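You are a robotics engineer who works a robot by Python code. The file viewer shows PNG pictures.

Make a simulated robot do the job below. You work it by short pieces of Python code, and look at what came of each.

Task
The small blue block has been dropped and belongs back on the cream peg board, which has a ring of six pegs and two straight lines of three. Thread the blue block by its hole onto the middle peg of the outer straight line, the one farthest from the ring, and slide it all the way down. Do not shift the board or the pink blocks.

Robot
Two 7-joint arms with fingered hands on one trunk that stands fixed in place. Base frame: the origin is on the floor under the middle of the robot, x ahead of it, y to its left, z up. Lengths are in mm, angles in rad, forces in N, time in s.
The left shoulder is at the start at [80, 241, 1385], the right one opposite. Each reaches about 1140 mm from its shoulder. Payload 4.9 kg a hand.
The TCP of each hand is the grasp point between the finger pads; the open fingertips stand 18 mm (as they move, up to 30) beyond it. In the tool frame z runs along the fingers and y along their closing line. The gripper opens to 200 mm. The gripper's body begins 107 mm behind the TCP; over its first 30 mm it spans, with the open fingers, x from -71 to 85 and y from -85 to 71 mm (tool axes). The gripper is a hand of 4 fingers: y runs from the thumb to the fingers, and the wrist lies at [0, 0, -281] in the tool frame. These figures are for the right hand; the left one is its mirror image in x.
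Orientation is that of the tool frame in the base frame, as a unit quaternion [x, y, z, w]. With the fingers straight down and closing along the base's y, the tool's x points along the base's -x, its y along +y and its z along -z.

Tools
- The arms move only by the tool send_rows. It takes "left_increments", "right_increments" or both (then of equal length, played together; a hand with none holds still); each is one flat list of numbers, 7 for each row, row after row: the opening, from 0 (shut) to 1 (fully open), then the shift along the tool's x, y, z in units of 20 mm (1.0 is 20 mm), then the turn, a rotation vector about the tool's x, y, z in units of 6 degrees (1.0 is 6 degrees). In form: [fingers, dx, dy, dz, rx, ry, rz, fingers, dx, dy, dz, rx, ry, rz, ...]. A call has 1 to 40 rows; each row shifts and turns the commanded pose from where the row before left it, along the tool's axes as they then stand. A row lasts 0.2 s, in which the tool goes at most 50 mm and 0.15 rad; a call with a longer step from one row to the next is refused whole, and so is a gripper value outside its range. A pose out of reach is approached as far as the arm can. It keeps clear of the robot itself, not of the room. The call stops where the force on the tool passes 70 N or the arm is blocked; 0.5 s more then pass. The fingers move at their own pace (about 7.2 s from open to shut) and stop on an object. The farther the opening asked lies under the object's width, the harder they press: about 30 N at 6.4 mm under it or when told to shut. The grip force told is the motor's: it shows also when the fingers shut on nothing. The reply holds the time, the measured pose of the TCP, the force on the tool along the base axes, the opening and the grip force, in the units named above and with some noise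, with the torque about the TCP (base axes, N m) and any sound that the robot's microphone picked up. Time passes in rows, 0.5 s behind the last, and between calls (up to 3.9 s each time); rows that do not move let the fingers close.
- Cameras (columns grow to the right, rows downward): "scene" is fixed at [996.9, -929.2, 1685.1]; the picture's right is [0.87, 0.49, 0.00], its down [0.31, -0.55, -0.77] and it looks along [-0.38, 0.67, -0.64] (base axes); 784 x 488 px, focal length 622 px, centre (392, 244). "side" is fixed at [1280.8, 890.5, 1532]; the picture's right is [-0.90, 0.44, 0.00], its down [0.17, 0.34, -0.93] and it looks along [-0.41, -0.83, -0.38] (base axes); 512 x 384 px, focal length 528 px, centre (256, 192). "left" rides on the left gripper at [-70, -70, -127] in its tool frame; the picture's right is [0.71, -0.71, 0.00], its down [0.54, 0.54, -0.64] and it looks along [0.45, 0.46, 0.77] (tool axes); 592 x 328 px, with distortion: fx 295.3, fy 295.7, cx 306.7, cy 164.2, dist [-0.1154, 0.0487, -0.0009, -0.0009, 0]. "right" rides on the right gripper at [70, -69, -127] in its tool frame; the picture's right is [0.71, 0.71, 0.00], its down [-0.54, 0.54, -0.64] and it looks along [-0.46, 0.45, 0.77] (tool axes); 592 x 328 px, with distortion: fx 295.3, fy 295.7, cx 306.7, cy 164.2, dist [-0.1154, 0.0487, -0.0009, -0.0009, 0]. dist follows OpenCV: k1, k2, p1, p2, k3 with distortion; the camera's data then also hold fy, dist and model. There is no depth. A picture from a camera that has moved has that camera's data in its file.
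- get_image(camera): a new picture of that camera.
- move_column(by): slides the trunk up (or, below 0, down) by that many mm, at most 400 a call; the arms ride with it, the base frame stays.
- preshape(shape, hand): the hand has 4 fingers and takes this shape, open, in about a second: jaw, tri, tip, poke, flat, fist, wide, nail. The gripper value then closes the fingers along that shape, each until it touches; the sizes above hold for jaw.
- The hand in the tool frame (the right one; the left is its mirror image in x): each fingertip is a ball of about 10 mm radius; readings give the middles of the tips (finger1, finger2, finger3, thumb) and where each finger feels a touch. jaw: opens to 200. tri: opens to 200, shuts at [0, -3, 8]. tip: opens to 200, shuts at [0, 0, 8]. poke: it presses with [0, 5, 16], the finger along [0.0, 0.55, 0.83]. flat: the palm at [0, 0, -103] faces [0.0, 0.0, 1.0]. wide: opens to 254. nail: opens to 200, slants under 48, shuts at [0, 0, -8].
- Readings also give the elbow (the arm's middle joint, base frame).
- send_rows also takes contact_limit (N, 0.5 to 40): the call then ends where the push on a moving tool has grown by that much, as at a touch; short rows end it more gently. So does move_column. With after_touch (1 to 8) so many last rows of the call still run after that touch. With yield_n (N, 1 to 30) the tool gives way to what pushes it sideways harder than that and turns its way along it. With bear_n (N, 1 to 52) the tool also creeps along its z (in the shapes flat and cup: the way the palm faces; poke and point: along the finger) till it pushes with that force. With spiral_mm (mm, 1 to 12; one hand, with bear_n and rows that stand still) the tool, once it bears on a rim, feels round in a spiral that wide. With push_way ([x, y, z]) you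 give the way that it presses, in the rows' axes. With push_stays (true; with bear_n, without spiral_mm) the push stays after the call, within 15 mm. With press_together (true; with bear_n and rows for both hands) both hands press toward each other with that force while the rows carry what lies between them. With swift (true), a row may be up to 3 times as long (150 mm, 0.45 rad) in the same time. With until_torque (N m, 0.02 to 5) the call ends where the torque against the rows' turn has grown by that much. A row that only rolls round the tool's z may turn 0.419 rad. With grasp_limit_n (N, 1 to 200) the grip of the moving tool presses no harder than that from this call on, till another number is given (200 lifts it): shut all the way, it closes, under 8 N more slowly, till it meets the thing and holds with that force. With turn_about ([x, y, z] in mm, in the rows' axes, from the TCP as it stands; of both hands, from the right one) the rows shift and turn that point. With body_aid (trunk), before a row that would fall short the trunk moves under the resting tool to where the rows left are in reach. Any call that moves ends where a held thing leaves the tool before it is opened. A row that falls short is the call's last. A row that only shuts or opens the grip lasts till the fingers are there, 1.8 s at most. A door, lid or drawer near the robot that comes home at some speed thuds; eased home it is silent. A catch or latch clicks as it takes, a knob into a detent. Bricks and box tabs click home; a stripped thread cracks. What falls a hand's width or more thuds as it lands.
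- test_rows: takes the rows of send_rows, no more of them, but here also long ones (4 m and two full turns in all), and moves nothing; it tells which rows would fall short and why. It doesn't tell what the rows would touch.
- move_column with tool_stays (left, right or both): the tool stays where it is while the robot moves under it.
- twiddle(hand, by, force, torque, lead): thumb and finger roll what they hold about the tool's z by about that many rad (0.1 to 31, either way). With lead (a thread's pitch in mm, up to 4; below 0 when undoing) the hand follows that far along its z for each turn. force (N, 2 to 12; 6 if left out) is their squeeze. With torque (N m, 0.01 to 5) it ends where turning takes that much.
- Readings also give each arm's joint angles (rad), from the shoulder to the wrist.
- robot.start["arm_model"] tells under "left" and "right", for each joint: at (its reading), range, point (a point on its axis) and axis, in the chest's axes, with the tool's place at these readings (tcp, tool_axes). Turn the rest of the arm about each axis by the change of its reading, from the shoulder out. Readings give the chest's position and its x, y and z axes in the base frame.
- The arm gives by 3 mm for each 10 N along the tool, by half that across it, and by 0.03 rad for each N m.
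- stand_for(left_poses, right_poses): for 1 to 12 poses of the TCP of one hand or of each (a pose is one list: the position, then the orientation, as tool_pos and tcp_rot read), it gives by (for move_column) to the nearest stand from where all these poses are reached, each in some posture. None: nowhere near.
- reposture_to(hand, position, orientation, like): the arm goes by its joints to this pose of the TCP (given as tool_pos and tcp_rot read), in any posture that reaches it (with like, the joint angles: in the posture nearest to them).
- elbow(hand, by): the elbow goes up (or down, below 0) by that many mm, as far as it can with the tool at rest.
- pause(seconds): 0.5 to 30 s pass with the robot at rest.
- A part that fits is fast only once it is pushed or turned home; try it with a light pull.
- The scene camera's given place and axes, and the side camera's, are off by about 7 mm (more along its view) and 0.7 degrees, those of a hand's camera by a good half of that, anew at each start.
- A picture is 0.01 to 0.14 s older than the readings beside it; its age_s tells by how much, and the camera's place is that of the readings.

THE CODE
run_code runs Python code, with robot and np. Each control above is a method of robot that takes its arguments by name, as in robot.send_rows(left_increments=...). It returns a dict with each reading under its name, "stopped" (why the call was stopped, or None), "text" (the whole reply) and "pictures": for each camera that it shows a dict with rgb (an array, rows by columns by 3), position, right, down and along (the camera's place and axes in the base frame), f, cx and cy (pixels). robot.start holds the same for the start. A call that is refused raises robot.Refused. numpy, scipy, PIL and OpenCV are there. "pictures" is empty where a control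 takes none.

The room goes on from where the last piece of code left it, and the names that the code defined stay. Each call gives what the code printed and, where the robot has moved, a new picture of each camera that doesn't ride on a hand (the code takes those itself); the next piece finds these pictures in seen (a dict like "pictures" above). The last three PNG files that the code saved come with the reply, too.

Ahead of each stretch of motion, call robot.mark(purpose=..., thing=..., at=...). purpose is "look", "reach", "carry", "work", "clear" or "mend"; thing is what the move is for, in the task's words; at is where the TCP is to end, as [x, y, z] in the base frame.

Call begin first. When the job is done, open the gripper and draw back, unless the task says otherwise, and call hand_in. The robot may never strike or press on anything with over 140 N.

Request:
begin()

```text
The code runs in /workdir/runs/start0.
time: 0.0
left_tool_pos: [699.1, 190.0, 1133.5]
left_tcp_rot: [0.0, 1.0, 0.0, -0.001]
left_wrist_force: [-1.0, 0.5, -0.1]
left_wrist_torque: [-0.01, -0.05, 0.0]
left_grip_width: 200.0
left_grasp_force: 0.1
left_shape: jaw
left_fingertips: [[-110.5, -0.1, 7.7], [0.7, 110.1, 8.8], [109.5, 0.0, 8.5], [-0.3, -110.2, 7.5]]
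left_joint angles: [-0.824, 1.227, 1.159, 1.752, -1.271, -2.016, 0.785]
left_elbow: [397.0, -48.0, 1252.6]
right_tool_pos: [408.6, -629.9, 1198.4]
right_tcp_rot: [-0.001, 1.0, 0.001, -0.001]
right_wrist_force: [-1.4, -0.9, -0.2]
right_wrist_torque: [0.03, 0.0, 0.0]
right_grip_width: 199.9
right_grasp_force: 0.0
right_shape: jaw
right_fingertips: [[108.9, 0.8, 7.6], [-0.3, 108.8, 8.1], [-109.4, 0.1, 7.6], [-0.7, -109.5, 7.8]]
right_joint angles: [-0.119, 1.772, 1.477, 2.066, 1.353, 1.559, -0.386]
right_elbow: [517.1, -228.6, 1475.9]
trunk travel left (down, up): [-403.0, 437.0]
chest position: [7.0, -2.8, 1385.1]
chest axes: [[1.0, -0.0002, -0.0048], [0.0002, 1.0, 0.0018], [0.0048, -0.0018, 1.0]]
at 0 s; pictures: scene, side
```

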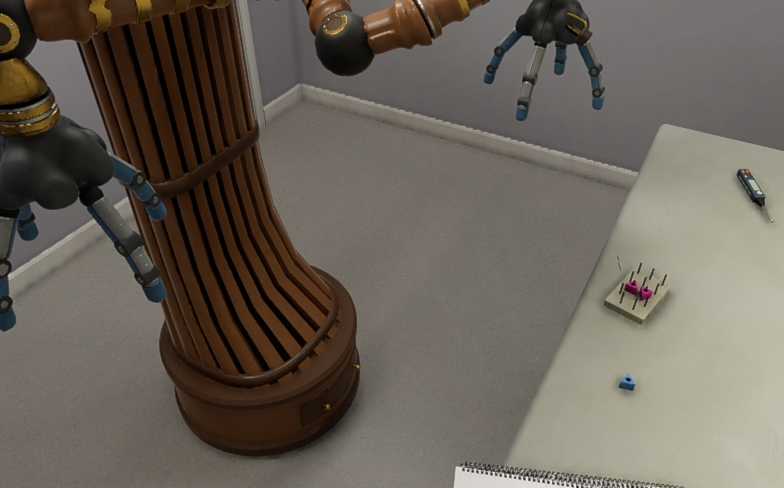

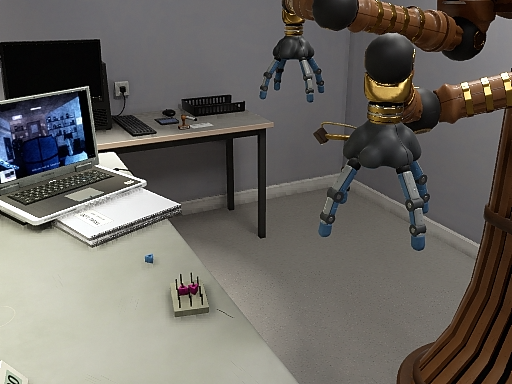

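```python
from PIL import Image
import cv2
print(robot.start.keys())
P={}
for c in ['scene','side','left','right']:
    r=robot.get_image(camera=c)
    p=r['pictures'][c]; P[c]=p
    print(c,{k:v for k,v in p.items() if k!='rgb'})
    Image.fromarray(p['rgb']).save(f'{c}0.png')
def crop(p,box,s,name):
    im=Image.fromarray(p['rgb']).crop(box); im=im.resize((im.width*s,im.height*s),Image.BICUBIC); im.save(name)
crop(P['scene'],(585,240,695,410),6,'a.png')
crop(P['side'],(130,240,240,330),8,'b.png')
crop(P['left'],(0,0,592,328),2,'c.png')
print(robot.start['arm_model'])
```

```text
dict_keys(['stopped', 'text', 'time', 'left_tool_pos', 'left_tcp_rot', 'left_wrist_force', 'left_wrist_torque', 'left_grip_width', 'left_grasp_force', 'left_shape', 'left_fingertips', 'left_joint angles', 'left_elbow', 'right_tool_pos', 'right_tcp_rot', 'right_wrist_force', 'right_wrist_torque', 'right_grip_width', 'right_grasp_force', 'right_shape', 'right_fingertips', 'right_joint angles', 'right_elbow', 'trunk travel left (down, up)', 'chest position', 'chest axes', 'pictures', 'arm_model'])
scene {'position': array([ 996.9, -929.2, 1685.1]), 'right': array([0.8709, 0.4915, 0.    ]), 'down': array([ 0.3121, -0.553 , -0.7725]), 'along': array([-0.3797,  0.6727, -0.635 ]), 'f': 621.8, 'cx': 392.0, 'cy': 244.0, 'age_s': 0.051}
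side {'position': array([1280.8,  890.5, 1532. ]), 'right': array([-0.8987,  0.4385,  0.    ]), 'down': array([ 0.1654,  0.3389, -0.9262]), 'along': array([-0.4061, -0.8324, -0.3771]), 'f': 527.5, 'cx': 256.0, 'cy': 192.0, 'age_s': 0.101}
left {'position': array([ 768.3,  120.8, 1259.5]), 'right': array([-0.7074, -0.7068, -0.0011]), 'down': array([-0.5413,  0.5407,  0.644 ]), 'along': array([-0.4546,  0.4561, -0.7651]), 'f': 295.3, 'cx': 306.7, 'cy': 164.2, 'fy': 295.7, 'dist': array([-0.1154,  0.0487, -0.0009, -0.0009,  0.    ]), 'model': 'radial', 'age_s': 0.027}
right {'position': array([ 338.1, -699.6, 1324.4]), 'right': array([-0.7071,  0.7071,  0.0021]), 'down': array([0.5422, 0.5403, 0.6436]), 'along': array([ 0.454 ,  0.4561, -0.7654]), 'f': 295.3, 'cx': 306.7, 'cy': 164.2, 'fy': 295.7, 'dist': array([-0.1154,  0.0487, -0.0009, -0.0009,  0.    ]), 'model': 'radial', 'age_s': 0.036}
{'left': {'at': [-0.8238, 1.22766, 1.15855, 1.75161, -1.27095, -2.01516, 0.7847], 'range': [[-1.8675, 1.8675], [-1.15192, 2.16421], [-2.56563, 2.56563], [0.03491, 2.56563], [-2.86234, 2.86234], [-2.00713, 2.00713], [-3.00197, 3.00197]], 'point': [[72.8, 243.6, 110.4], [73.3, 243.4, 0.1], [159.4, 150.6, -44.5], [391.7, -44.2, -132.7], [507.3, 16.1, -86.1], [685.3, 195.7, 35.6], [685.9, 195.5, -34.4]], 'axis': [[-0.0048, 0.0018, 1.0], [-0.7338, -0.6794, -0.0023], [-0.6414, 0.6916, 0.332], [-0.0888, -0.4969, 0.8633], [-0.6343, -0.64, -0.4336], [0.7075, -0.7067, 0.0082], [-0.0087, 0.0028, 1.0]], 'slides': [False, False, False, False, False, False, False], 'tcp': [687.8, 194.9, -245.1], 'tool_axes': [[-1.0, 0.0002, -0.0087], [0.0002, 1.0, -0.0028], [0.0087, -0.0028, -1.0]]}, 'right': {'at': [-0.11886, 1.77186, 1.4762, 2.06647, 1.35298, 1.55788, -0.38485], 'range': [[-1.8675, 1.8675], [-1.15192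, 2.16421], [-2.56563, 2.56563], [0.03491, 2.56563], [-2.86234, 2.86234], [-2.00713, 2.00713], [-3.00197, 3.00197]], 'point': [[72.8, -238.3, 111.2], [73.3, -238.5, 0.9], [203.7, -222.9, 28.3], [512.0, -227.4, 96.2], [499.8, -365.1, 103.7], [394.4, -625.2, 99.8], [395.0, -625.4, 29.8]], 'axis': [[0.0048, -0.0018, -1.0], [0.1185, -0.9929, 0.0023], [0.972, 0.1165, 0.2043], [0.2134, -0.0719, -0.9743], [-0.3754, -0.9268, -0.0138], [0.9268, -0.3755, 0.009], [0.0087, -0.0025, -1.0]], 'slides': [False, False, False, False, False, False, False], 'tcp': [396.9, -625.9, -180.9], 'tool_axes': [[-1.0, 0.0, -0.0087], [0.0001, 1.0, -0.0025], [0.0087, -0.0025, -1.0]]}}
at 0 s; pictures: a.png, b.png, c.png
```

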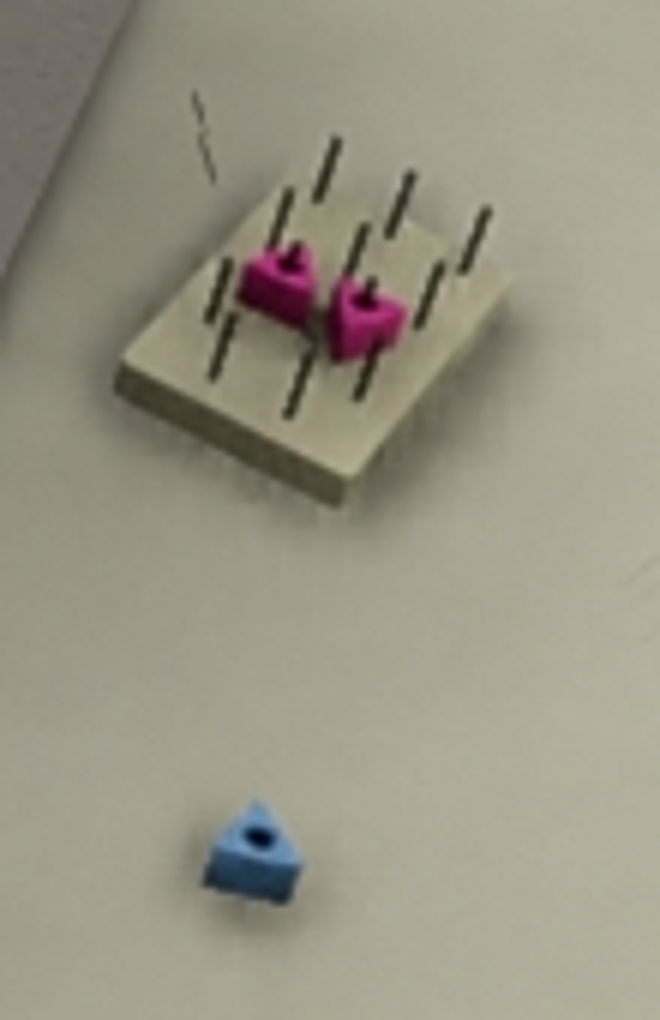

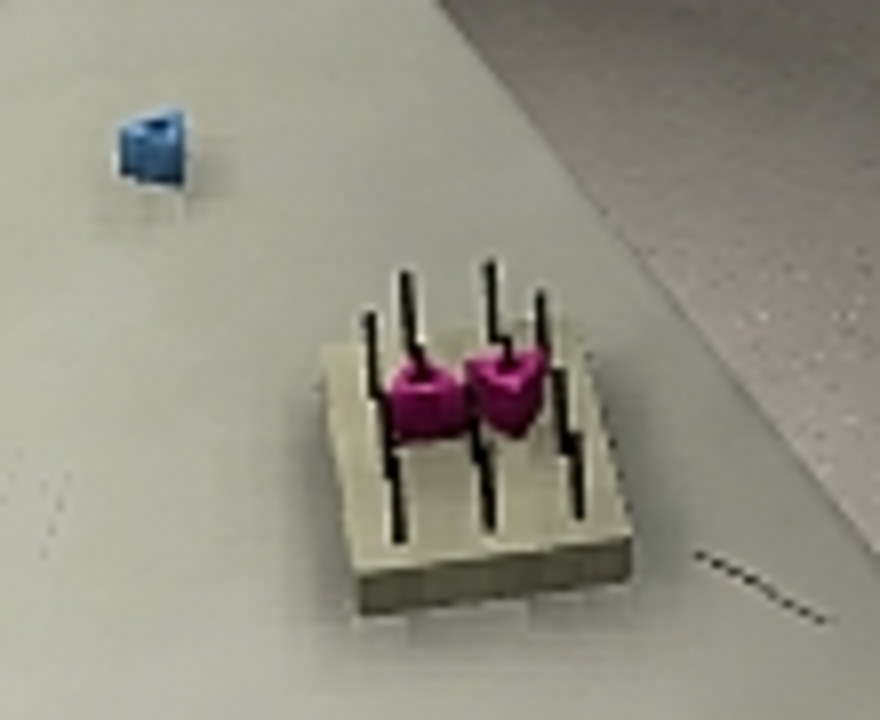

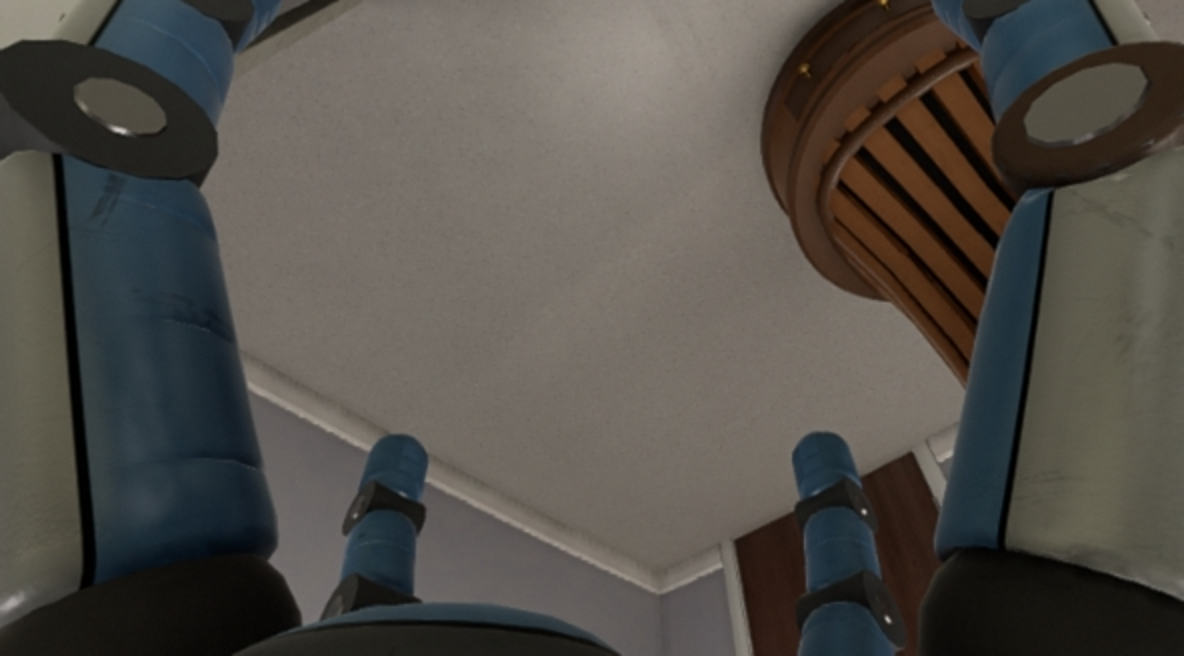

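```python
from scipy.spatial.transform import Rotation as R
def ray(p,u,v):
    if 'dist' in p:
        K=np.array([[p['f'],0,p['cx']],[0,p['fy'],p['cy']],[0,0,1]])
        x,y=cv2.undistortPoints(np.array([[[u,v]]],float),K,np.array(p['dist'])).ravel()
    else: x,y=(u-p['cx'])/p['f'],(v-p['cy'])/p['f']
    d=x*np.array(p['right'])+y*np.array(p['down'])+np.array(p['along'])
    return np.array(p['position']),d/np.linalg.norm(d)
def proj(p,X):
    X=np.atleast_2d(X)-np.array(p['position'])
    c=np.stack([X@p['right'],X@p['down'],X@p['along']],1)
    if 'dist' in p:
        K=np.array([[p['f'],0,p['cx']],[0,p['fy'],p['cy']],[0,0,1]])
        return cv2.projectPoints(c,np.zeros(3),np.zeros(3),K,np.array(p['dist']))[0].reshape(-1,2)
    return np.stack([p['cx']+p['f']*c[:,0]/c[:,2],p['cy']+p['f']*c[:,1]/c[:,2]],1)
def tri(rs):
    A=np.zeros((3,3));b=np.zeros(3)
    for o,d in rs:
        M=np.eye(3)-np.outer(d,d);A+=M;b+=M@o
    X=np.linalg.solve(A,b)
    return X,[round(float(np.linalg.norm(np.cross(X-o,d))),1) for o,d in rs]
def onz(p,u,v,z):
    o,d=ray(p,u,v);return o+d*(z-o[2])/d[2]
def avg(c,n=8):
    ps=[robot.get_image(camera=c)['pictures'][c] for _ in range(n)]
    p=dict(ps[-1]);p['rgb']=np.mean([q['rgb'].astype(float) for q in ps],0).round().astype(np.uint8)
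    for k in ['position','right','down','along']: p[k]=np.mean([q[k] for q in ps],0)
    return p
S=avg('scene');D=avg('side')
sa=lambda x,y:(585+x/6-.5,240+y/6-.5)
sb=lambda x,y:(130+x/8-.5,240+y/8-.5)
for n,a,b in [('block hole',(258,836),(157,124)),('mid peg base',(391,235),(491,530)),('peg1 base',(317,200),(580,517)),('peg3 base',(464,272),(400,541)),('c1',(513,277),(357,572)),('c2',(287,175),(632,535)),('c3',(347,478),(323,347)),('ringtop',(232,316),(490,262)),('ringtop2',(308,353),(405,272))]:
    print(n,*tri([ray(S,*sa(*a)),ray(D,*sb(*b))]))
crop(S,(595,250,685,330),10,'a.png')
crop(D,(160,262,220,322),14,'b.png')
crop(S,(610,365,645,400),20,'c.png')
```

```text
block hole [1018.27352682 -222.22614343  915.99790275] [4.4, 4.4]
mid peg base [999.85235832  24.75145725 918.51530938] [4.7, 4.7]
peg1 base [977.20213304  29.21757626 918.70764476] [5.2, 5.2]
peg3 base [1022.18852484   19.2127596   918.31875517] [4.5, 4.5]
c1 [1035.50883557   25.7038009   917.13931793] [4.6, 4.6]
c2 [966.72370913  39.05445421 916.40733705] [5.5, 5.5]
c3 [1010.61713751  -81.51962884  915.4143706 ] [4.7, 4.7]
ringtop [967.88679357 -62.13547062 941.75967197] [5.1, 5.1]
ringtop2 [990.31082772 -66.77616559 941.89075499] [5.1, 5.1]
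at 0 s; pictures: a.png, b.png, c.png
```

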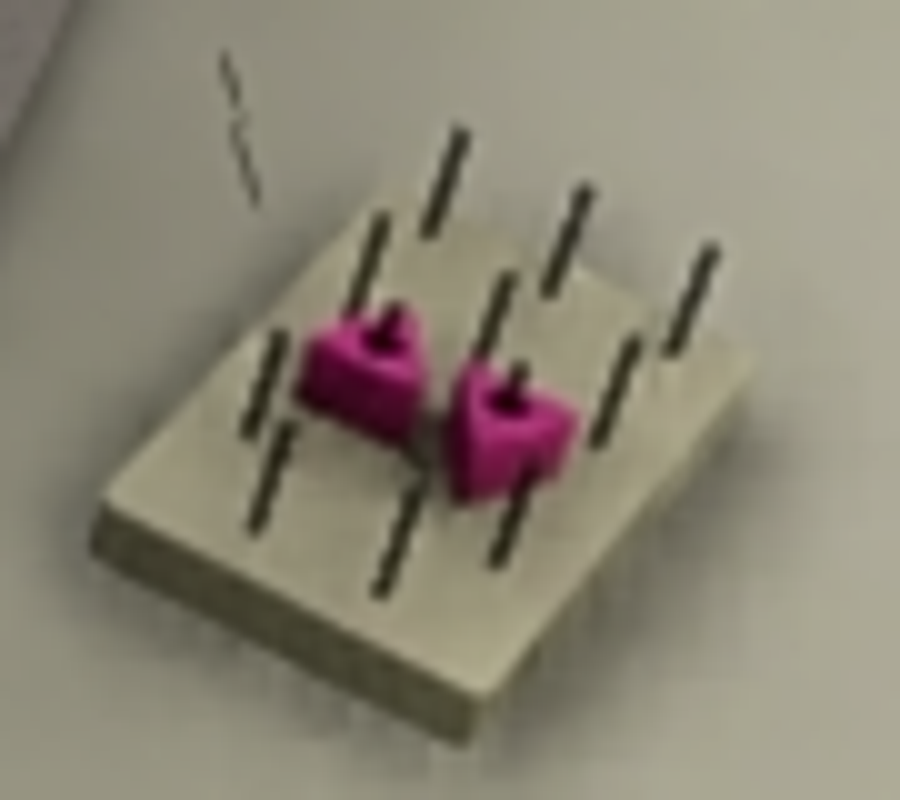

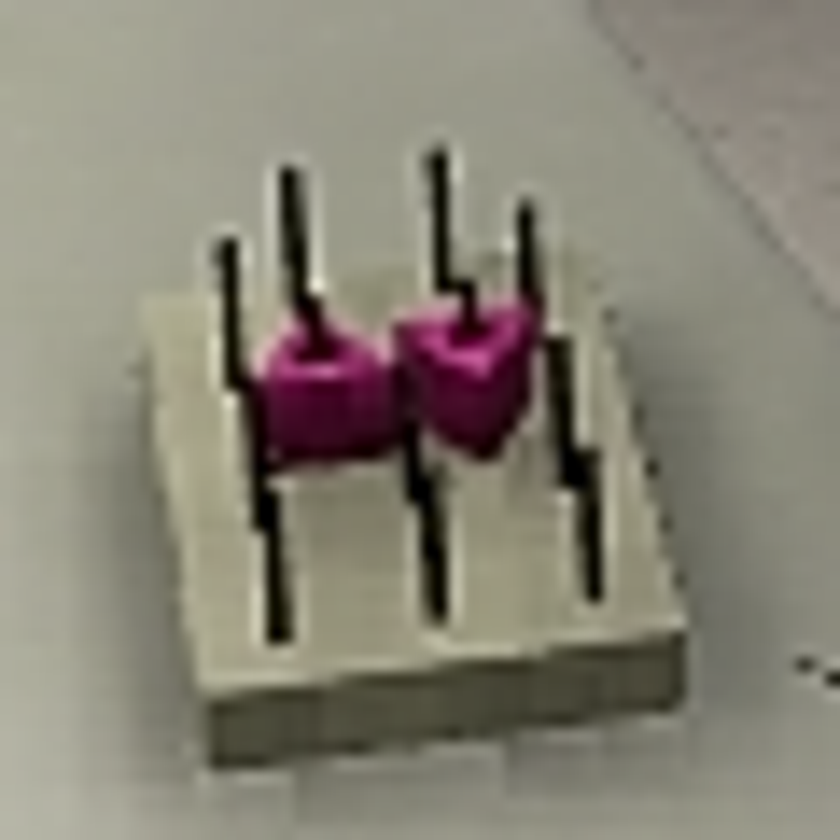

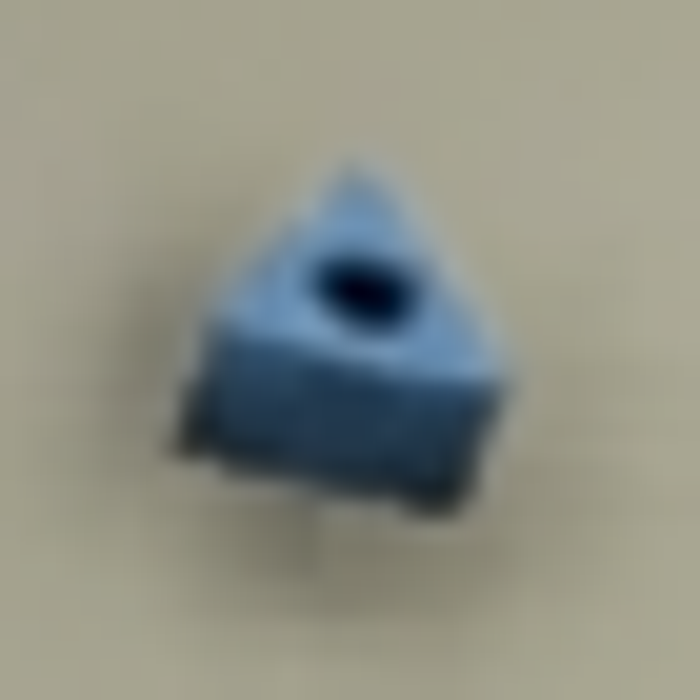

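```python
np.set_printoptions(precision=2,suppress=True,linewidth=150)
sc=lambda x,y:(610+x/20-.5,365+y/20-.5)
V=[onz(S,*sc(*q),916) for q in [(350,155),(205,325),(515,378)]];h=onz(S,*sc(363,293),916)
print(V,h)
for v in V: print(np.linalg.norm(v-h),np.degrees(np.arctan2(*(v-h)[1::-1])))
print('edge',[onz(S,u,v,902) for u,v in [(660,128),(585,287),(505,465)]],[onz(D,u,v,902) for u,v in [(184,240),(240,310),(297,383)]])
print('notebook',[onz(S,u,v,915) for u,v in [(457,466),(680,487)]],[onz(D,u,v,915) for u,v in [(181,207),(92,241)]])
R0=R.from_quat([0,1,0,0])
def ori(head,tilt): return R.from_euler('z',head,degrees=True)*R.from_euler('y',-tilt,degrees=True)*R0
for tilt in [0,10,15,20,25,30,35,40]:
    for nm,pos,hd in [('blk',[1018,-222,918],10),('peg',[1000,25,935],30),('peg16',[1000,25,935],16)]:
        r=robot.stand_for(right_poses=[pos+list(ori(hd,tilt).as_quat())])
        print(tilt,nm,r['text'][:150].replace('\n',' '))
crop(S,(0,0,784,488),2,'a.png');crop(D,(0,0,512,384),3,'b.png');crop(P['right'],(0,0,592,328),2,'c.png')
```

```text
[array([1010.28, -208.45,  916.  ]), array([1004.48, -230.61,  916.  ]), array([1026.37, -224.04,  916.  ])] [1014.32 -221.53  916.  ]
13.692798282908473 107.18979853360318
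13.391522755542601 -137.34301287427425
12.303437331053768 -11.740144414710118
edge [array([897.1 , 646.46, 902.  ]), array([897.03, -33.95, 902.  ]), array([ 901.76, -442.35,  902.  ])] [array([ 914.33, -285.73,  902.  ]), array([912.21,  60.38, 902.  ]), array([912.89, 293.09, 902.  ])]
notebook [array([ 847.05, -483.91,  915.  ]), array([1116.62, -366.78,  915.  ])] [array([ 862.34, -463.15,  915.  ]), array([1132.48, -358.12,  915.  ])]
0 blk by: None
0 peg by: None
0 peg16 by: None
10 blk by: None
10 peg by: None
10 peg16 by: None
15 blk by: None
15 peg by: None
15 peg16 by: None
20 blk by: None
20 peg by: None
20 peg16 by: None
25 blk by: None
25 peg by: None
25 peg16 by: None
30 blk by: -200.0
30 peg by: None
30 peg16 by: -200.0
35 blk by: -200.0
35 peg by: -200.0
35 peg16 by: -200.0
40 blk by: -200.0
40 peg by: -200.0
40 peg16 by: -200.0
at 0 s; pictures: scene, side, a.png, b.png, c.png
```

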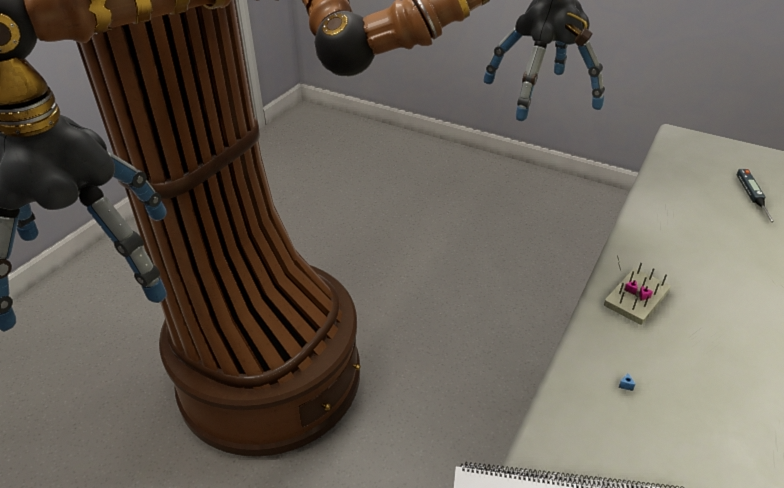

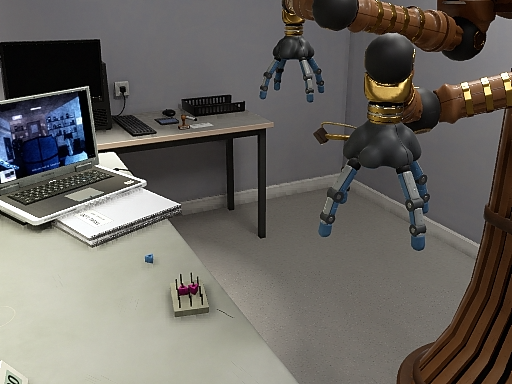

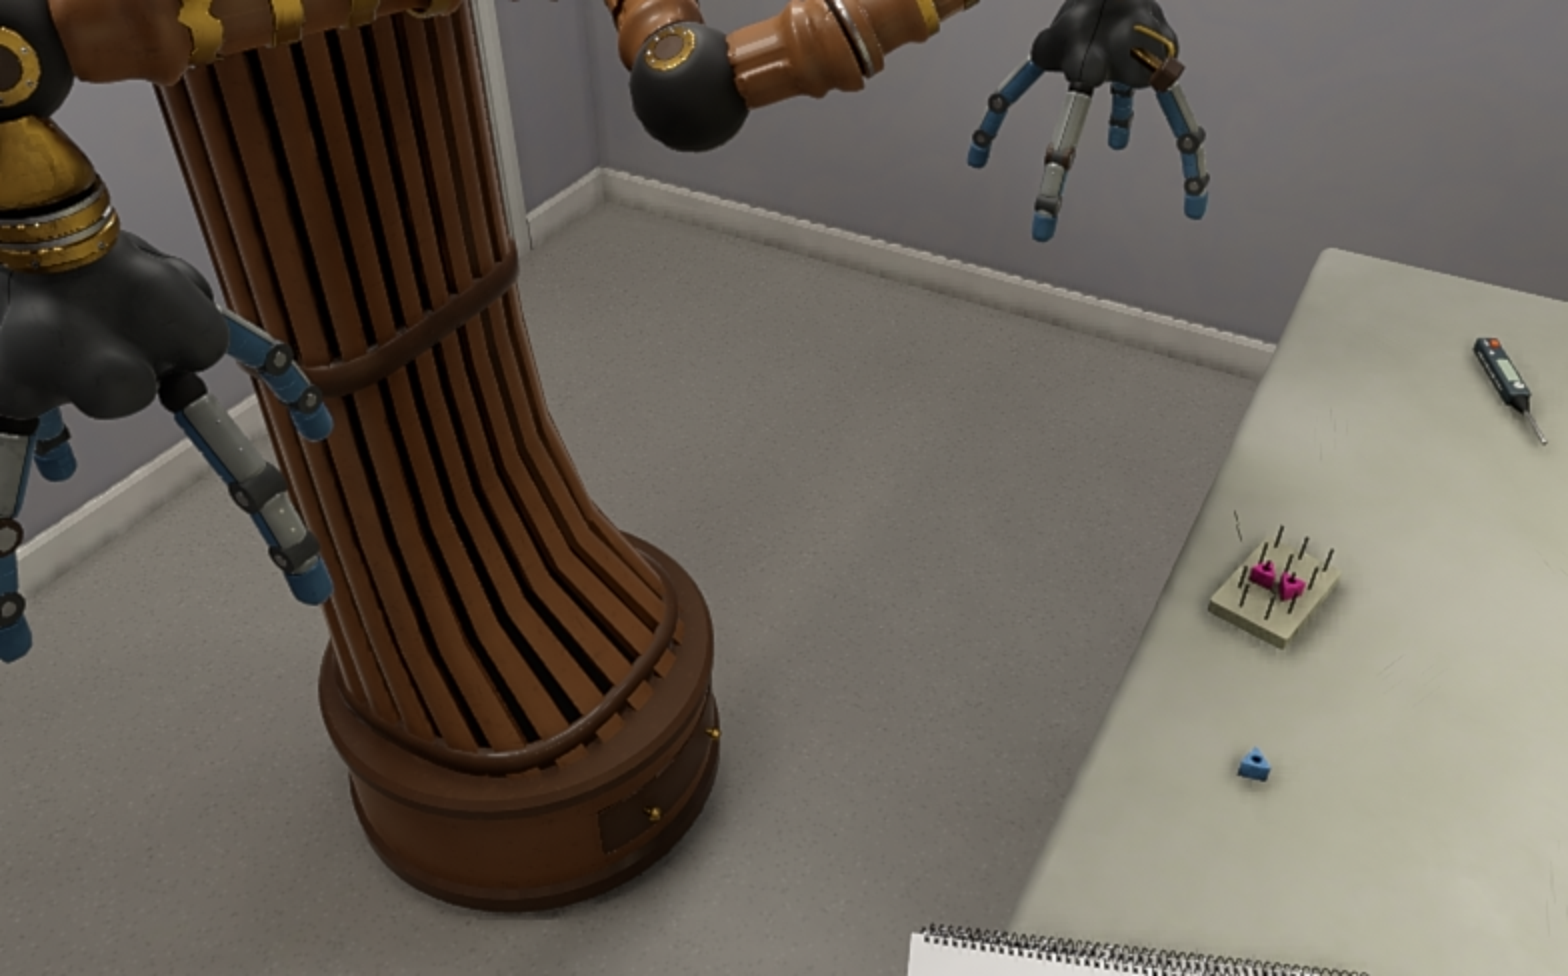

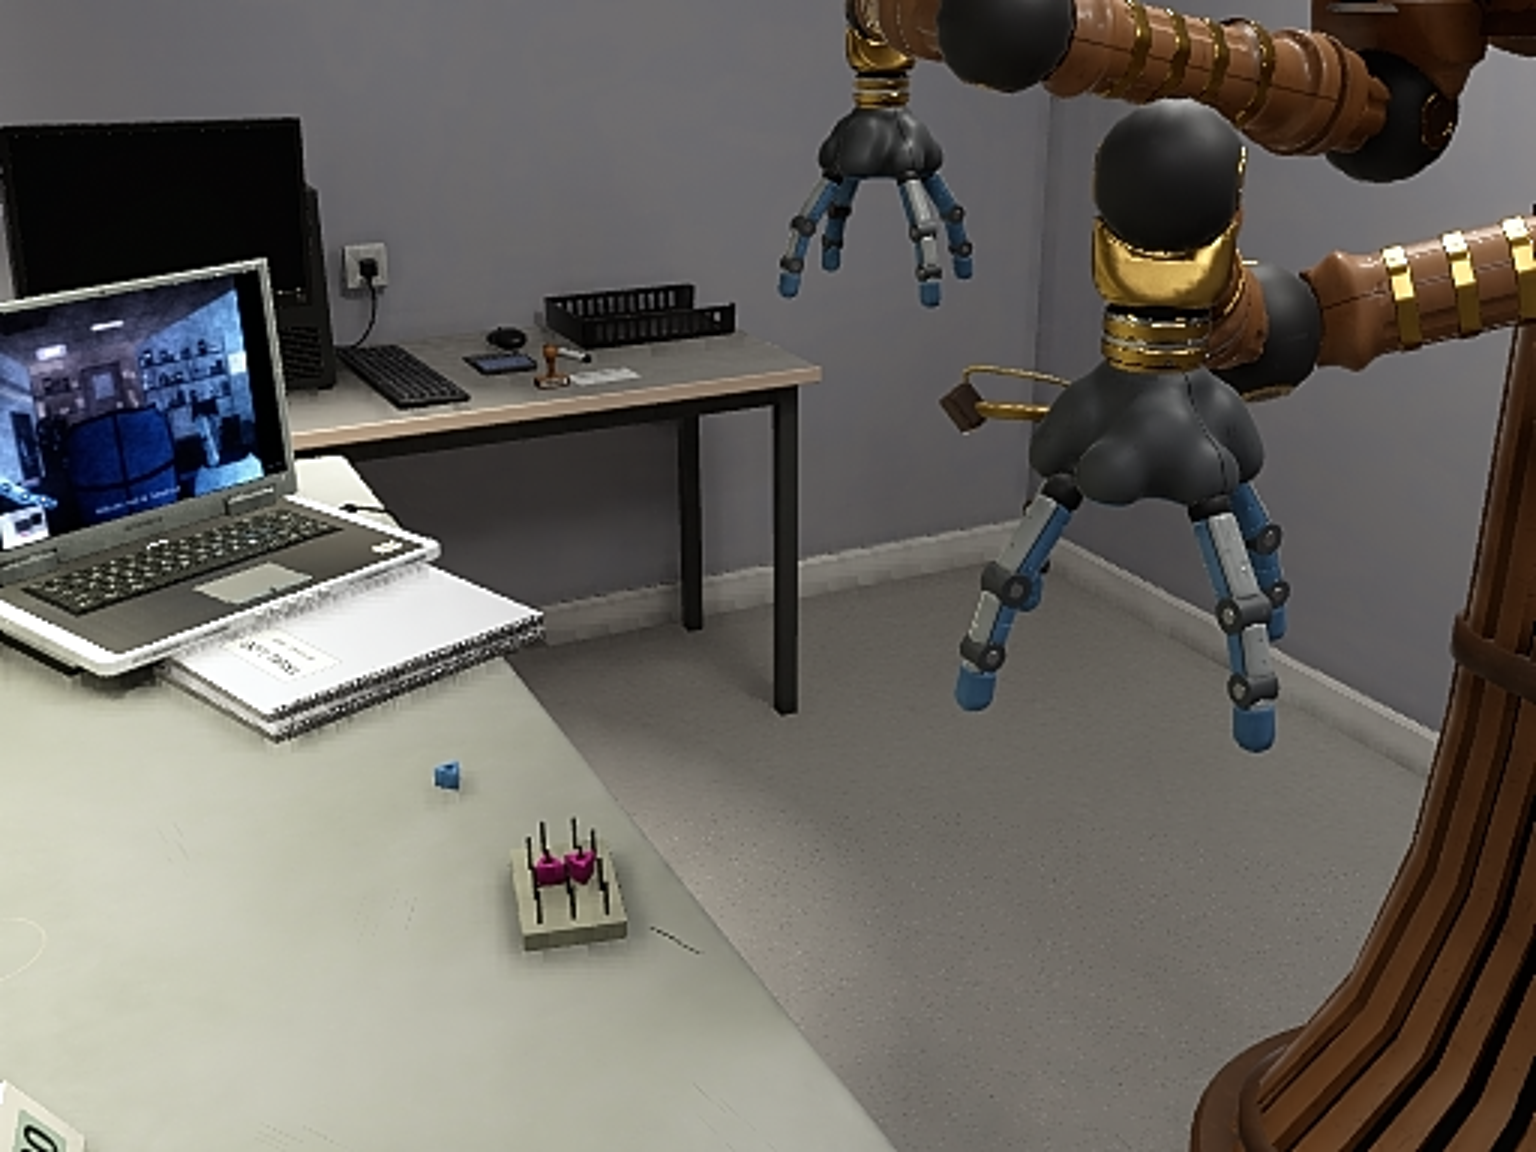

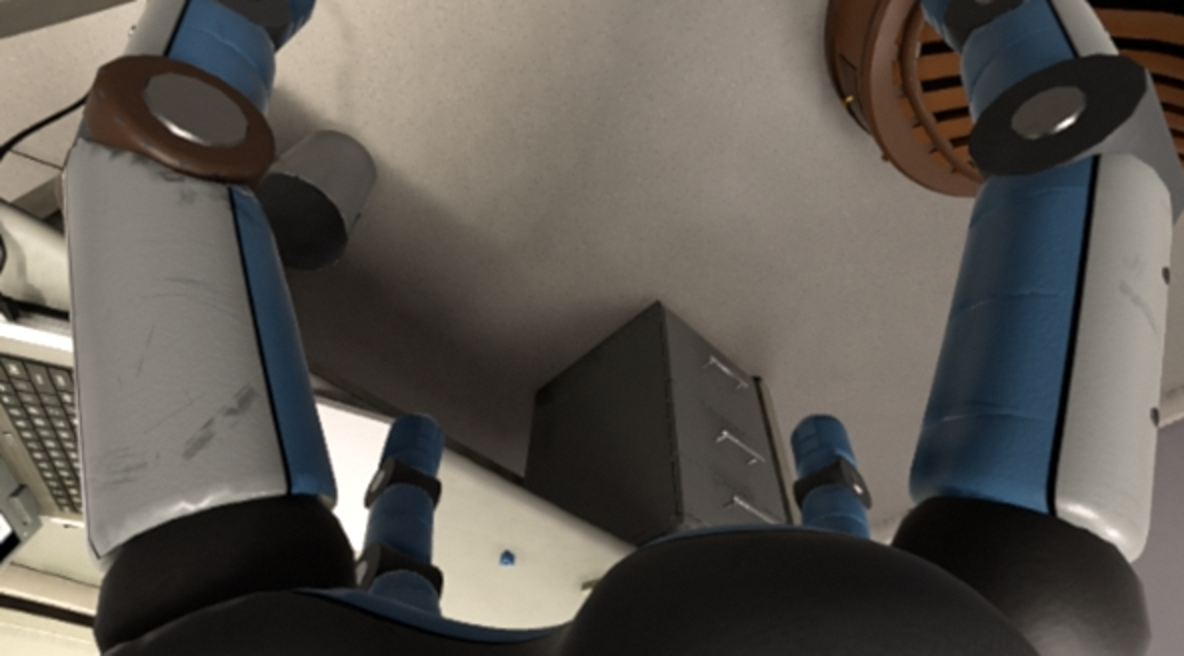

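```python
from scipy.optimize import least_squares
st=robot.start
def tipsW(s,h):
    return np.array(s[h+'_tool_pos'])+R.from_quat(s[h+'_tcp_rot']).apply(np.array(s[h+'_fingertips']))
TL=tipsW(st,'left');TR=tipsW(st,'right')
print(TL,TR)
print(proj(S,TL)*2+1,proj(S,TR)*2+1,proj(D,TL)*3+1.5,proj(D,TR)*3+1.5,sep='\n')
def rows_to(p0,r0,p1,r1,n,g):
    out=[];p=np.array(p0,float);r=r0
    rv=(r0.inv()*r1).as_rotvec()
    for i in range(1,n+1):
        s=i/n;pn=np.array(p0)+(np.array(p1)-np.array(p0))*s;rn=r0*R.from_rotvec(rv*s)
        out+=[g]+list(r.inv().apply(pn-p)/20)+list(np.degrees((r.inv()*rn).as_rotvec())/6);p=pn;r=rn
    return [float(x) for x in out]
p0=np.array(st['right_tool_pos']);r0=R.from_quat(st['right_tcp_rot'])
for tilt in [16,19,22,25,28]:
    for nm,pos,hd in [('blk',[1015,-220,920+200],17),('peg',[997,25,940+200],30)]:
        r=robot.test_rows(right_increments=rows_to(p0,r0,pos,ori(hd,tilt),20,1))
        print(tilt,nm,r['text'][:400].replace('\n',' '))
```

```text
[[ 809.58  189.9  1125.58]
 [ 698.38  300.1  1124.7 ]
 [ 589.58  190.   1125.22]
 [ 699.38   79.8  1126.  ]] [[ 299.68 -629.3  1191.02]
 [ 408.67 -521.08 1190.52]
 [ 517.98 -629.57 1190.58]
 [ 409.5  -739.38 1190.38]]
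[[1193.02  230.53]
 [1115.27  162.72]
 [ 977.34  180.3 ]
 [1041.82  251.58]]
[[ 52.11 486.18]
 [307.59 447.32]
 [303.88 608.2 ]
 [  2.66 664.59]]
[[ 967.81  681.64]
 [1244.36  722.58]
 [1258.05  616.45]
 [1017.91  585.12]]
[[959.62 258.26]
 [926.81 285.09]
 [787.14 275.55]
 [828.29 250.51]]
16 blk every row is in reach right fingertips at the last pose, as now bent (base frame): [[917.0, -251.0, 1083.0], [985.0, -116.0, 1113.0], [1117.0, -190.0, 1144.0], [1049.0, -325.0, 1114.0]]
16 peg right hand would fall short: row 20 (row 20: the arm is stretched; short by 20.0 mm and 0.017 rad; no clear posture reaches the last pose from here; it does with the tool turned by [0.262, -0.454, 0.0] rad about the base axes; with body_aid the robot looks for a place from which the rows are in reach) right fingertips at the last pose, as now bent (base frame): [[908.0, -26.0, 1103.0], [944.0, 121
19 blk every row is in reach right fingertips at the last pose, as now bent (base frame): [[919.0, -250.0, 1078.0], [985.0, -115.0, 1113.0], [1116.0, -190.0, 1149.0], [1049.0, -325.0, 1114.0]]
19 peg every row is in reach right fingertips at the last pose, as now bent (base frame): [[910.0, -26.0, 1097.0], [945.0, 120.0, 1133.0], [1089.0, 77.0, 1168.0], [1054.0, -70.0, 1133.0]]
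22 blk every row is in reach right fingertips at the last pose, as now bent (base frame): [[921.0, -249.0, 1073.0], [986.0, -115.0, 1114.0], [1114.0, -190.0, 1155.0], [1050.0, -324.0, 1114.0]]
22 peg every row is in reach right fingertips at the last pose, as now bent (base frame): [[912.0, -24.0, 1092.0], [945.0, 121.0, 1133.0], [1087.0, 77.0, 1174.0], [1054.0, -69.0, 1134.0]]
25 blk every row is in reach right fingertips at the last pose, as now bent (base frame): [[924.0, -248.0, 1068.0], [986.0, -115.0, 1114.0], [1112.0, -191.0, 1161.0], [1050.0, -325.0, 1115.0]]
25 peg every row is in reach right fingertips at the last pose, as now bent (base frame): [[915.0, -23.0, 1088.0], [946.0, 121.0, 1134.0], [1086.0, 76.0, 1180.0], [1055.0, -69.0, 1134.0]]
28 blk every row is in reach right fingertips at the last pose, as now bent (base frame): [[926.0, -247.0, 1063.0], [987.0, -115.0, 1113.0], [1110.0, -191.0, 1165.0], [1050.0, -324.0, 1114.0]]
28 peg every row is in reach right fingertips at the last pose, as now bent (base frame): [[916.0, -21.0, 1082.0], [945.0, 121.0, 1133.0], [1083.0, 75.0, 1185.0], [1055.0, -68.0, 1134.0]]
at 0 s; pictures: scene, side
```

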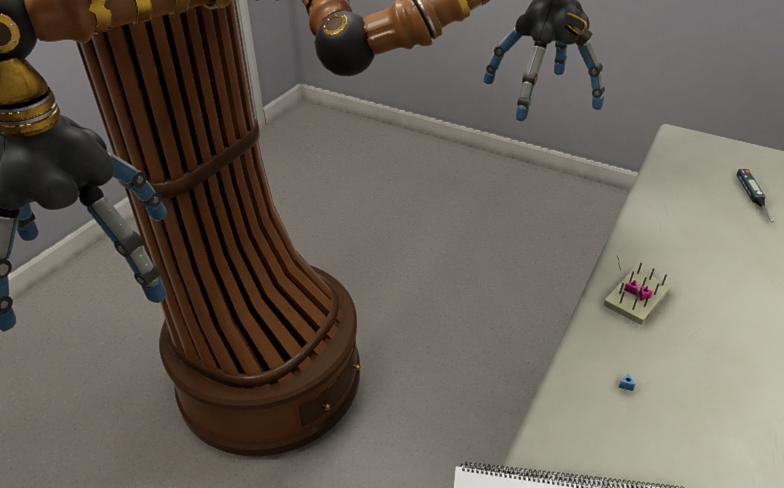

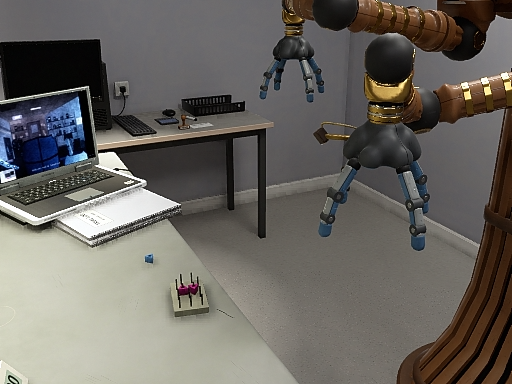

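```python
from PIL import ImageDraw
gs={'S':[(1196,207),(1118,139),(977,157),(1042,229),(57,462),(316,425),(311,585),(12,640)],'D':[(973,692),(1254,733),(1266,624),None,(963,268),(930,295),(789,286),(831,261)]}
sheet=Image.new('RGB',(8*200,400))
org={}
for j,(k,p,s) in enumerate([('S',S,2),('D',D,3)]):
    for i,g in enumerate(gs[k]):
        if g is None: continue
        u,v=g[0]/s,g[1]/s
        x0,y0=int(u)-12,int(v)-12;org[k,i]=(x0,y0)
        im=Image.fromarray(p['rgb']).crop((x0,y0,x0+25,y0+25)).resize((200,200),Image.BICUBIC)
        X=np.vstack([TL,TR])[i];rad=10*p['f']/((X-p['position'])@p['along'])*8
        d=ImageDraw.Draw(im);cx,cy=(u-x0)*8,(v-y0)*8;d.ellipse((cx-rad,cy-rad,cx+rad,cy+rad),outline='red')
        sheet.paste(im,(i*200,j*200))
sheet.save('a.png')
RC=avg('right',6)
crop(RC,(230,255,320,310),12,'b.png')
```

```text
at 0 s; pictures: a.png, b.png
```

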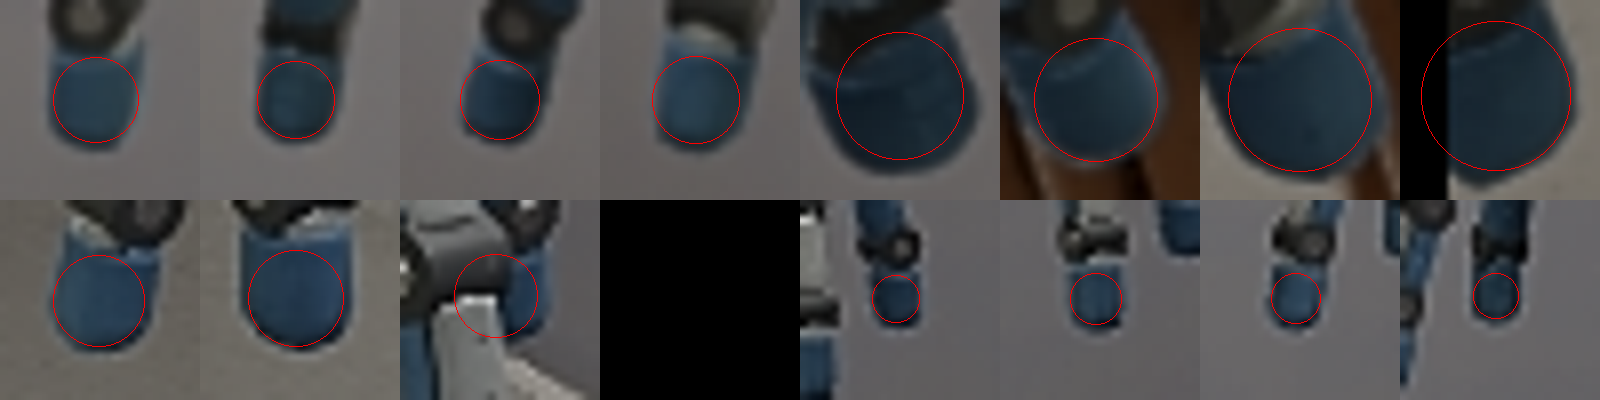

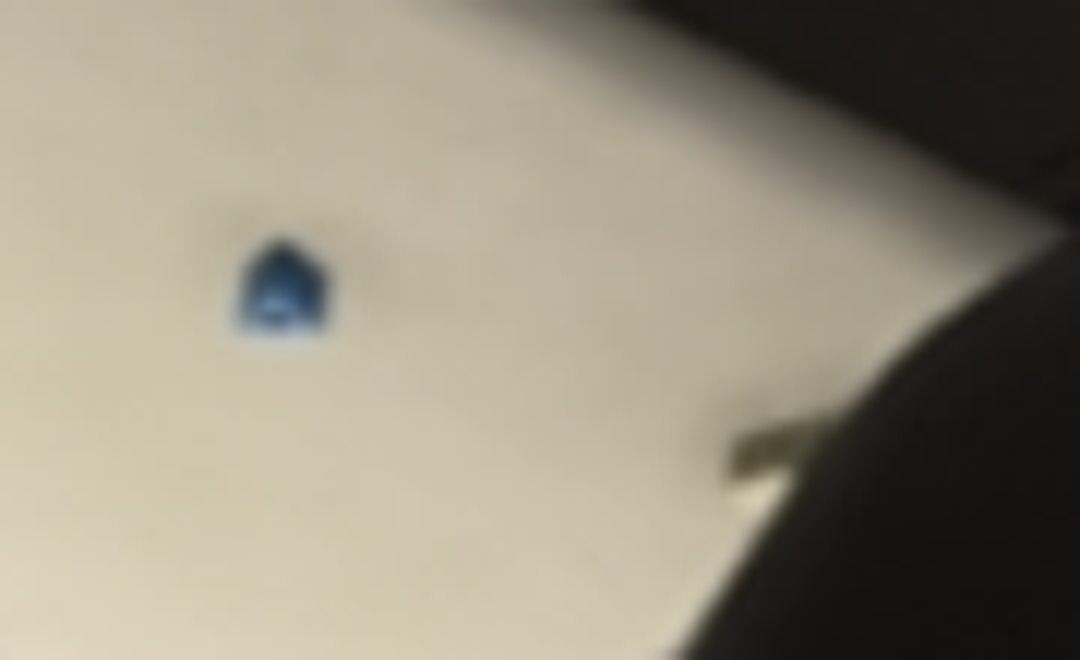

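```python
def adj(p,x):
    q=dict(p);r=R.from_rotvec(x[3:]);q['position']=np.array(p['position'])+x[:3]
    for k in ['right','down','along']:q[k]=r.apply(p[k])
    return q
T=np.vstack([TL,TR])
sA=lambda x,y:(595+x/10-.5,250+y/10-.5)
sB=lambda x,y:(160+x/14-.5,262+y/14-.5)
pairs={'hole':(sc(363,293),sb(157,124)),'mid':(sA(549,295),sB(437,620)),'p1':(sA(429,237),sB(594,598)),'p3':(sA(672,355),sB(280,640)),'c1':(sA(757,363),sB(205,696)),'c1b':(sA(742,410),sB(212,770)),'c3':(sA(480,698),sB(145,300)),'rt1':(sA(288,425),sB(436,150)),'rt2':(sA(415,487),sB(289,170)),'rt3':(sA(279,330),sB(526,202))}
def res(x):
    a,b=adj(S,x[:6]),adj(D,x[6:]);o=[]
    for k,p,s in [('S',a,2),('D',b,3)]:
        for i,g in enumerate(gs[k]):
            if g is None: continue
            o+=list((proj(p,T[i])[0]-(np.array(g)/s-.5+[0,.5]))/.7)
    for n,(u,v) in pairs.items():
        X,_=tri([ray(a,*u),ray(b,*v)]);o+=list((proj(a,X)[0]-u)/.4)+list((proj(b,X)[0]-v)/.4)
    o+=list(x/np.array(([5]*3+[.009]*3)*2));return np.array(o)
so=least_squares(res,np.zeros(12),x_scale=([5]*3+[.009]*3)*2);print(so.x[:3],np.degrees(so.x[3:6]),so.x[6:9],np.degrees(so.x[9:]),so.cost)
xS,xD=so.x[:6],so.x[6:];S2,D2=adj(S,xS),adj(D,xD)
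W={}
for n,(u,v) in pairs.items():
    W[n],e=tri([ray(S2,*u),ray(D2,*v)]);print(n,W[n],e)
zt=W['c1b'][2]
print('edge',[onz(S2,u,v,zt) for u,v in [(660,128),(585,287),(505,465)]],[onz(D2,u,v,zt) for u,v in [(184,240),(240,310),(297,383)]])
print('edge2',onz(D2,*sb(437,0),zt),onz(D2,*sb(878,560),zt),onz(S2,*sa(135,0),zt),onz(S2,*sa(0,280),zt))
print(proj(RC,W['hole']),(230+280/12-.5,255+315/12-.5))
V=[onz(S2,*sc(*q),W['hole'][2]) for q in [(350,155),(205,325),(515,378)]];h=np.mean(V,0)
for v in V: print(np.linalg.norm(v-h),np.degrees(np.arctan2(*(v-h)[1::-1])))
```

```text
[-1.22 -5.01  0.19] [-0.77 -0.43 -0.1 ] [-0.07 -3.28 -0.25] [-0.53 -0.14 -0.02] 11.443549791096617
hole [1020.02 -246.24  917.12] [0.2, 0.2]
mid [1001.16    0.09  914.24] [0.1, 0.1]
p1 [978.72   5.13 914.26] [0.2, 0.2]
p3 [1023.51   -5.18  914.33] [0.1, 0.1]
c1 [1037.17    1.65  913.05] [0.1, 0.1]
c1b [1037.52    2.59  900.93] [0.4, 0.4]
c3 [1012.3  -105.63  913.67] [0.1, 0.1]
rt1 [969.38 -85.75 939.98] [0.1, 0.1]
rt2 [991.76 -90.29 939.98] [0.3, 0.3]
rt3 [962.44 -63.67 940.53] [0.1, 0.1]
edge [array([906.88, 590.82, 900.93]), array([904.59, -62.17, 900.93]), array([ 907.93, -461.37,  900.93])] [array([ 908.92, -315.41,  900.93]), array([908.86,  41.16, 900.93]), array([910.93, 278.83, 900.93])]
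edge2 [ 907.68 -318.03  900.93] [909.5   38.83 900.93] [904.44  90.92 900.93] [903.2  -60.49 900.93]
[[250.06 287.09]] (252.83333333333334, 280.75)
12.699618394829136 105.38313979016255
13.087271679980406 -134.21700388181068
12.819855165655667 -12.913323181763941
at 0 s; pictures: none, as the robot has not moved
```

```python
robot.mark(purpose='reach',thing='small blue block',at=[1016,-243,921])
r=robot.preshape(shape='tip',hand='right');print(r['text'])
r=robot.move_column(by=-180);print(r['text']);last=r
```

```text
time: 0.9
left_tool_pos: [699.6, 191.2, 1134.4]
left_tcp_rot: [0.0, 1.0, 0.001, -0.001]
left_wrist_force: [-0.2, -0.3, -0.1]
left_wrist_torque: [0.01, 0.0, 0.01]
left_grip_width: 200.0
left_grasp_force: 0.0
left_shape: jaw
left_fingertips: [[-110.5, -0.1, 7.7], [0.7, 110.1, 8.8], [109.5, 0.0, 8.5], [-0.3, -110.2, 7.5]]
left_joint angles: [-0.824, 1.227, 1.157, 1.752, -1.272, -2.016, 0.784]
left_elbow: [396.7, -48.4, 1251.7]
right_tool_pos: [408.8, -630.2, 1199.6]
right_tcp_rot: [-0.001, 1.0, 0.001, -0.001]
right_wrist_force: [0.3, 0.4, 0.1]
right_wrist_torque: [-0.02, 0.01, 0.01]
right_grip_width: 199.9
right_grasp_force: 0.1
right_shape: tip
right_fingertips: [[143.8, -0.1, -12.0], [-0.3, 108.8, 8.1], [-143.8, -0.5, -12.0], [-0.7, -109.5, 7.8]]
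right_joint angles: [-0.12, 1.772, 1.477, 2.066, 1.353, 1.559, -0.384]
right_elbow: [517.1, -228.6, 1475.9]
trunk travel left (down, up): [-403.0, 437.0]
chest position: [7.0, -2.7, 1385.1]
chest axes: [[1.0, 0.0, -0.0048], [0.0, 1.0, 0.0018], [0.0048, -0.0018, 1.0]]
time: 3.7
left_tool_pos: [698.5, 190.6, 953.3]
left_tcp_rot: [0.0, 1.0, 0.001, -0.001]
left_wrist_force: [-1.1, -0.2, -0.3]
left_wrist_torque: [-0.01, 0.02, 0.02]
left_grip_width: 200.0
left_grasp_force: 0.1
left_shape: jaw
left_fingertips: [[-110.5, -0.1, 7.7], [0.7, 110.1, 8.8], [109.5, 0.0, 8.5], [-0.3, -110.2, 7.5]]
left_joint angles: [-0.824, 1.229, 1.157, 1.747, -1.272, -2.016, 0.787]
left_elbow: [397.9, -45.5, 1070.9]
right_tool_pos: [407.6, -629.5, 1019.1]
right_tcp_rot: [-0.001, 1.0, 0.001, -0.001]
right_wrist_force: [0.3, 0.7, -0.5]
right_wrist_torque: [-0.02, -0.01, 0.02]
right_grip_width: 199.6
right_grasp_force: 0.1
right_shape: tip
right_fingertips: [[145.8, 0.3, -12.8], [-0.3, 108.8, 8.1], [-145.7, -0.2, -13.0], [-0.7, -109.5, 7.8]]
right_joint angles: [-0.119, 1.772, 1.475, 2.063, 1.351, 1.56, -0.382]
right_elbow: [520.7, -231.3, 1297.7]
trunk travel left (down, up): [-223.0, 617.0]
chest position: [6.6, -2.2, 1206.2]
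chest axes: [[1.0, 0.0, -0.0047], [0.0, 1.0, 0.0017], [0.0047, -0.0017, 1.0]]
at 4 s; pictures: scene, side
```

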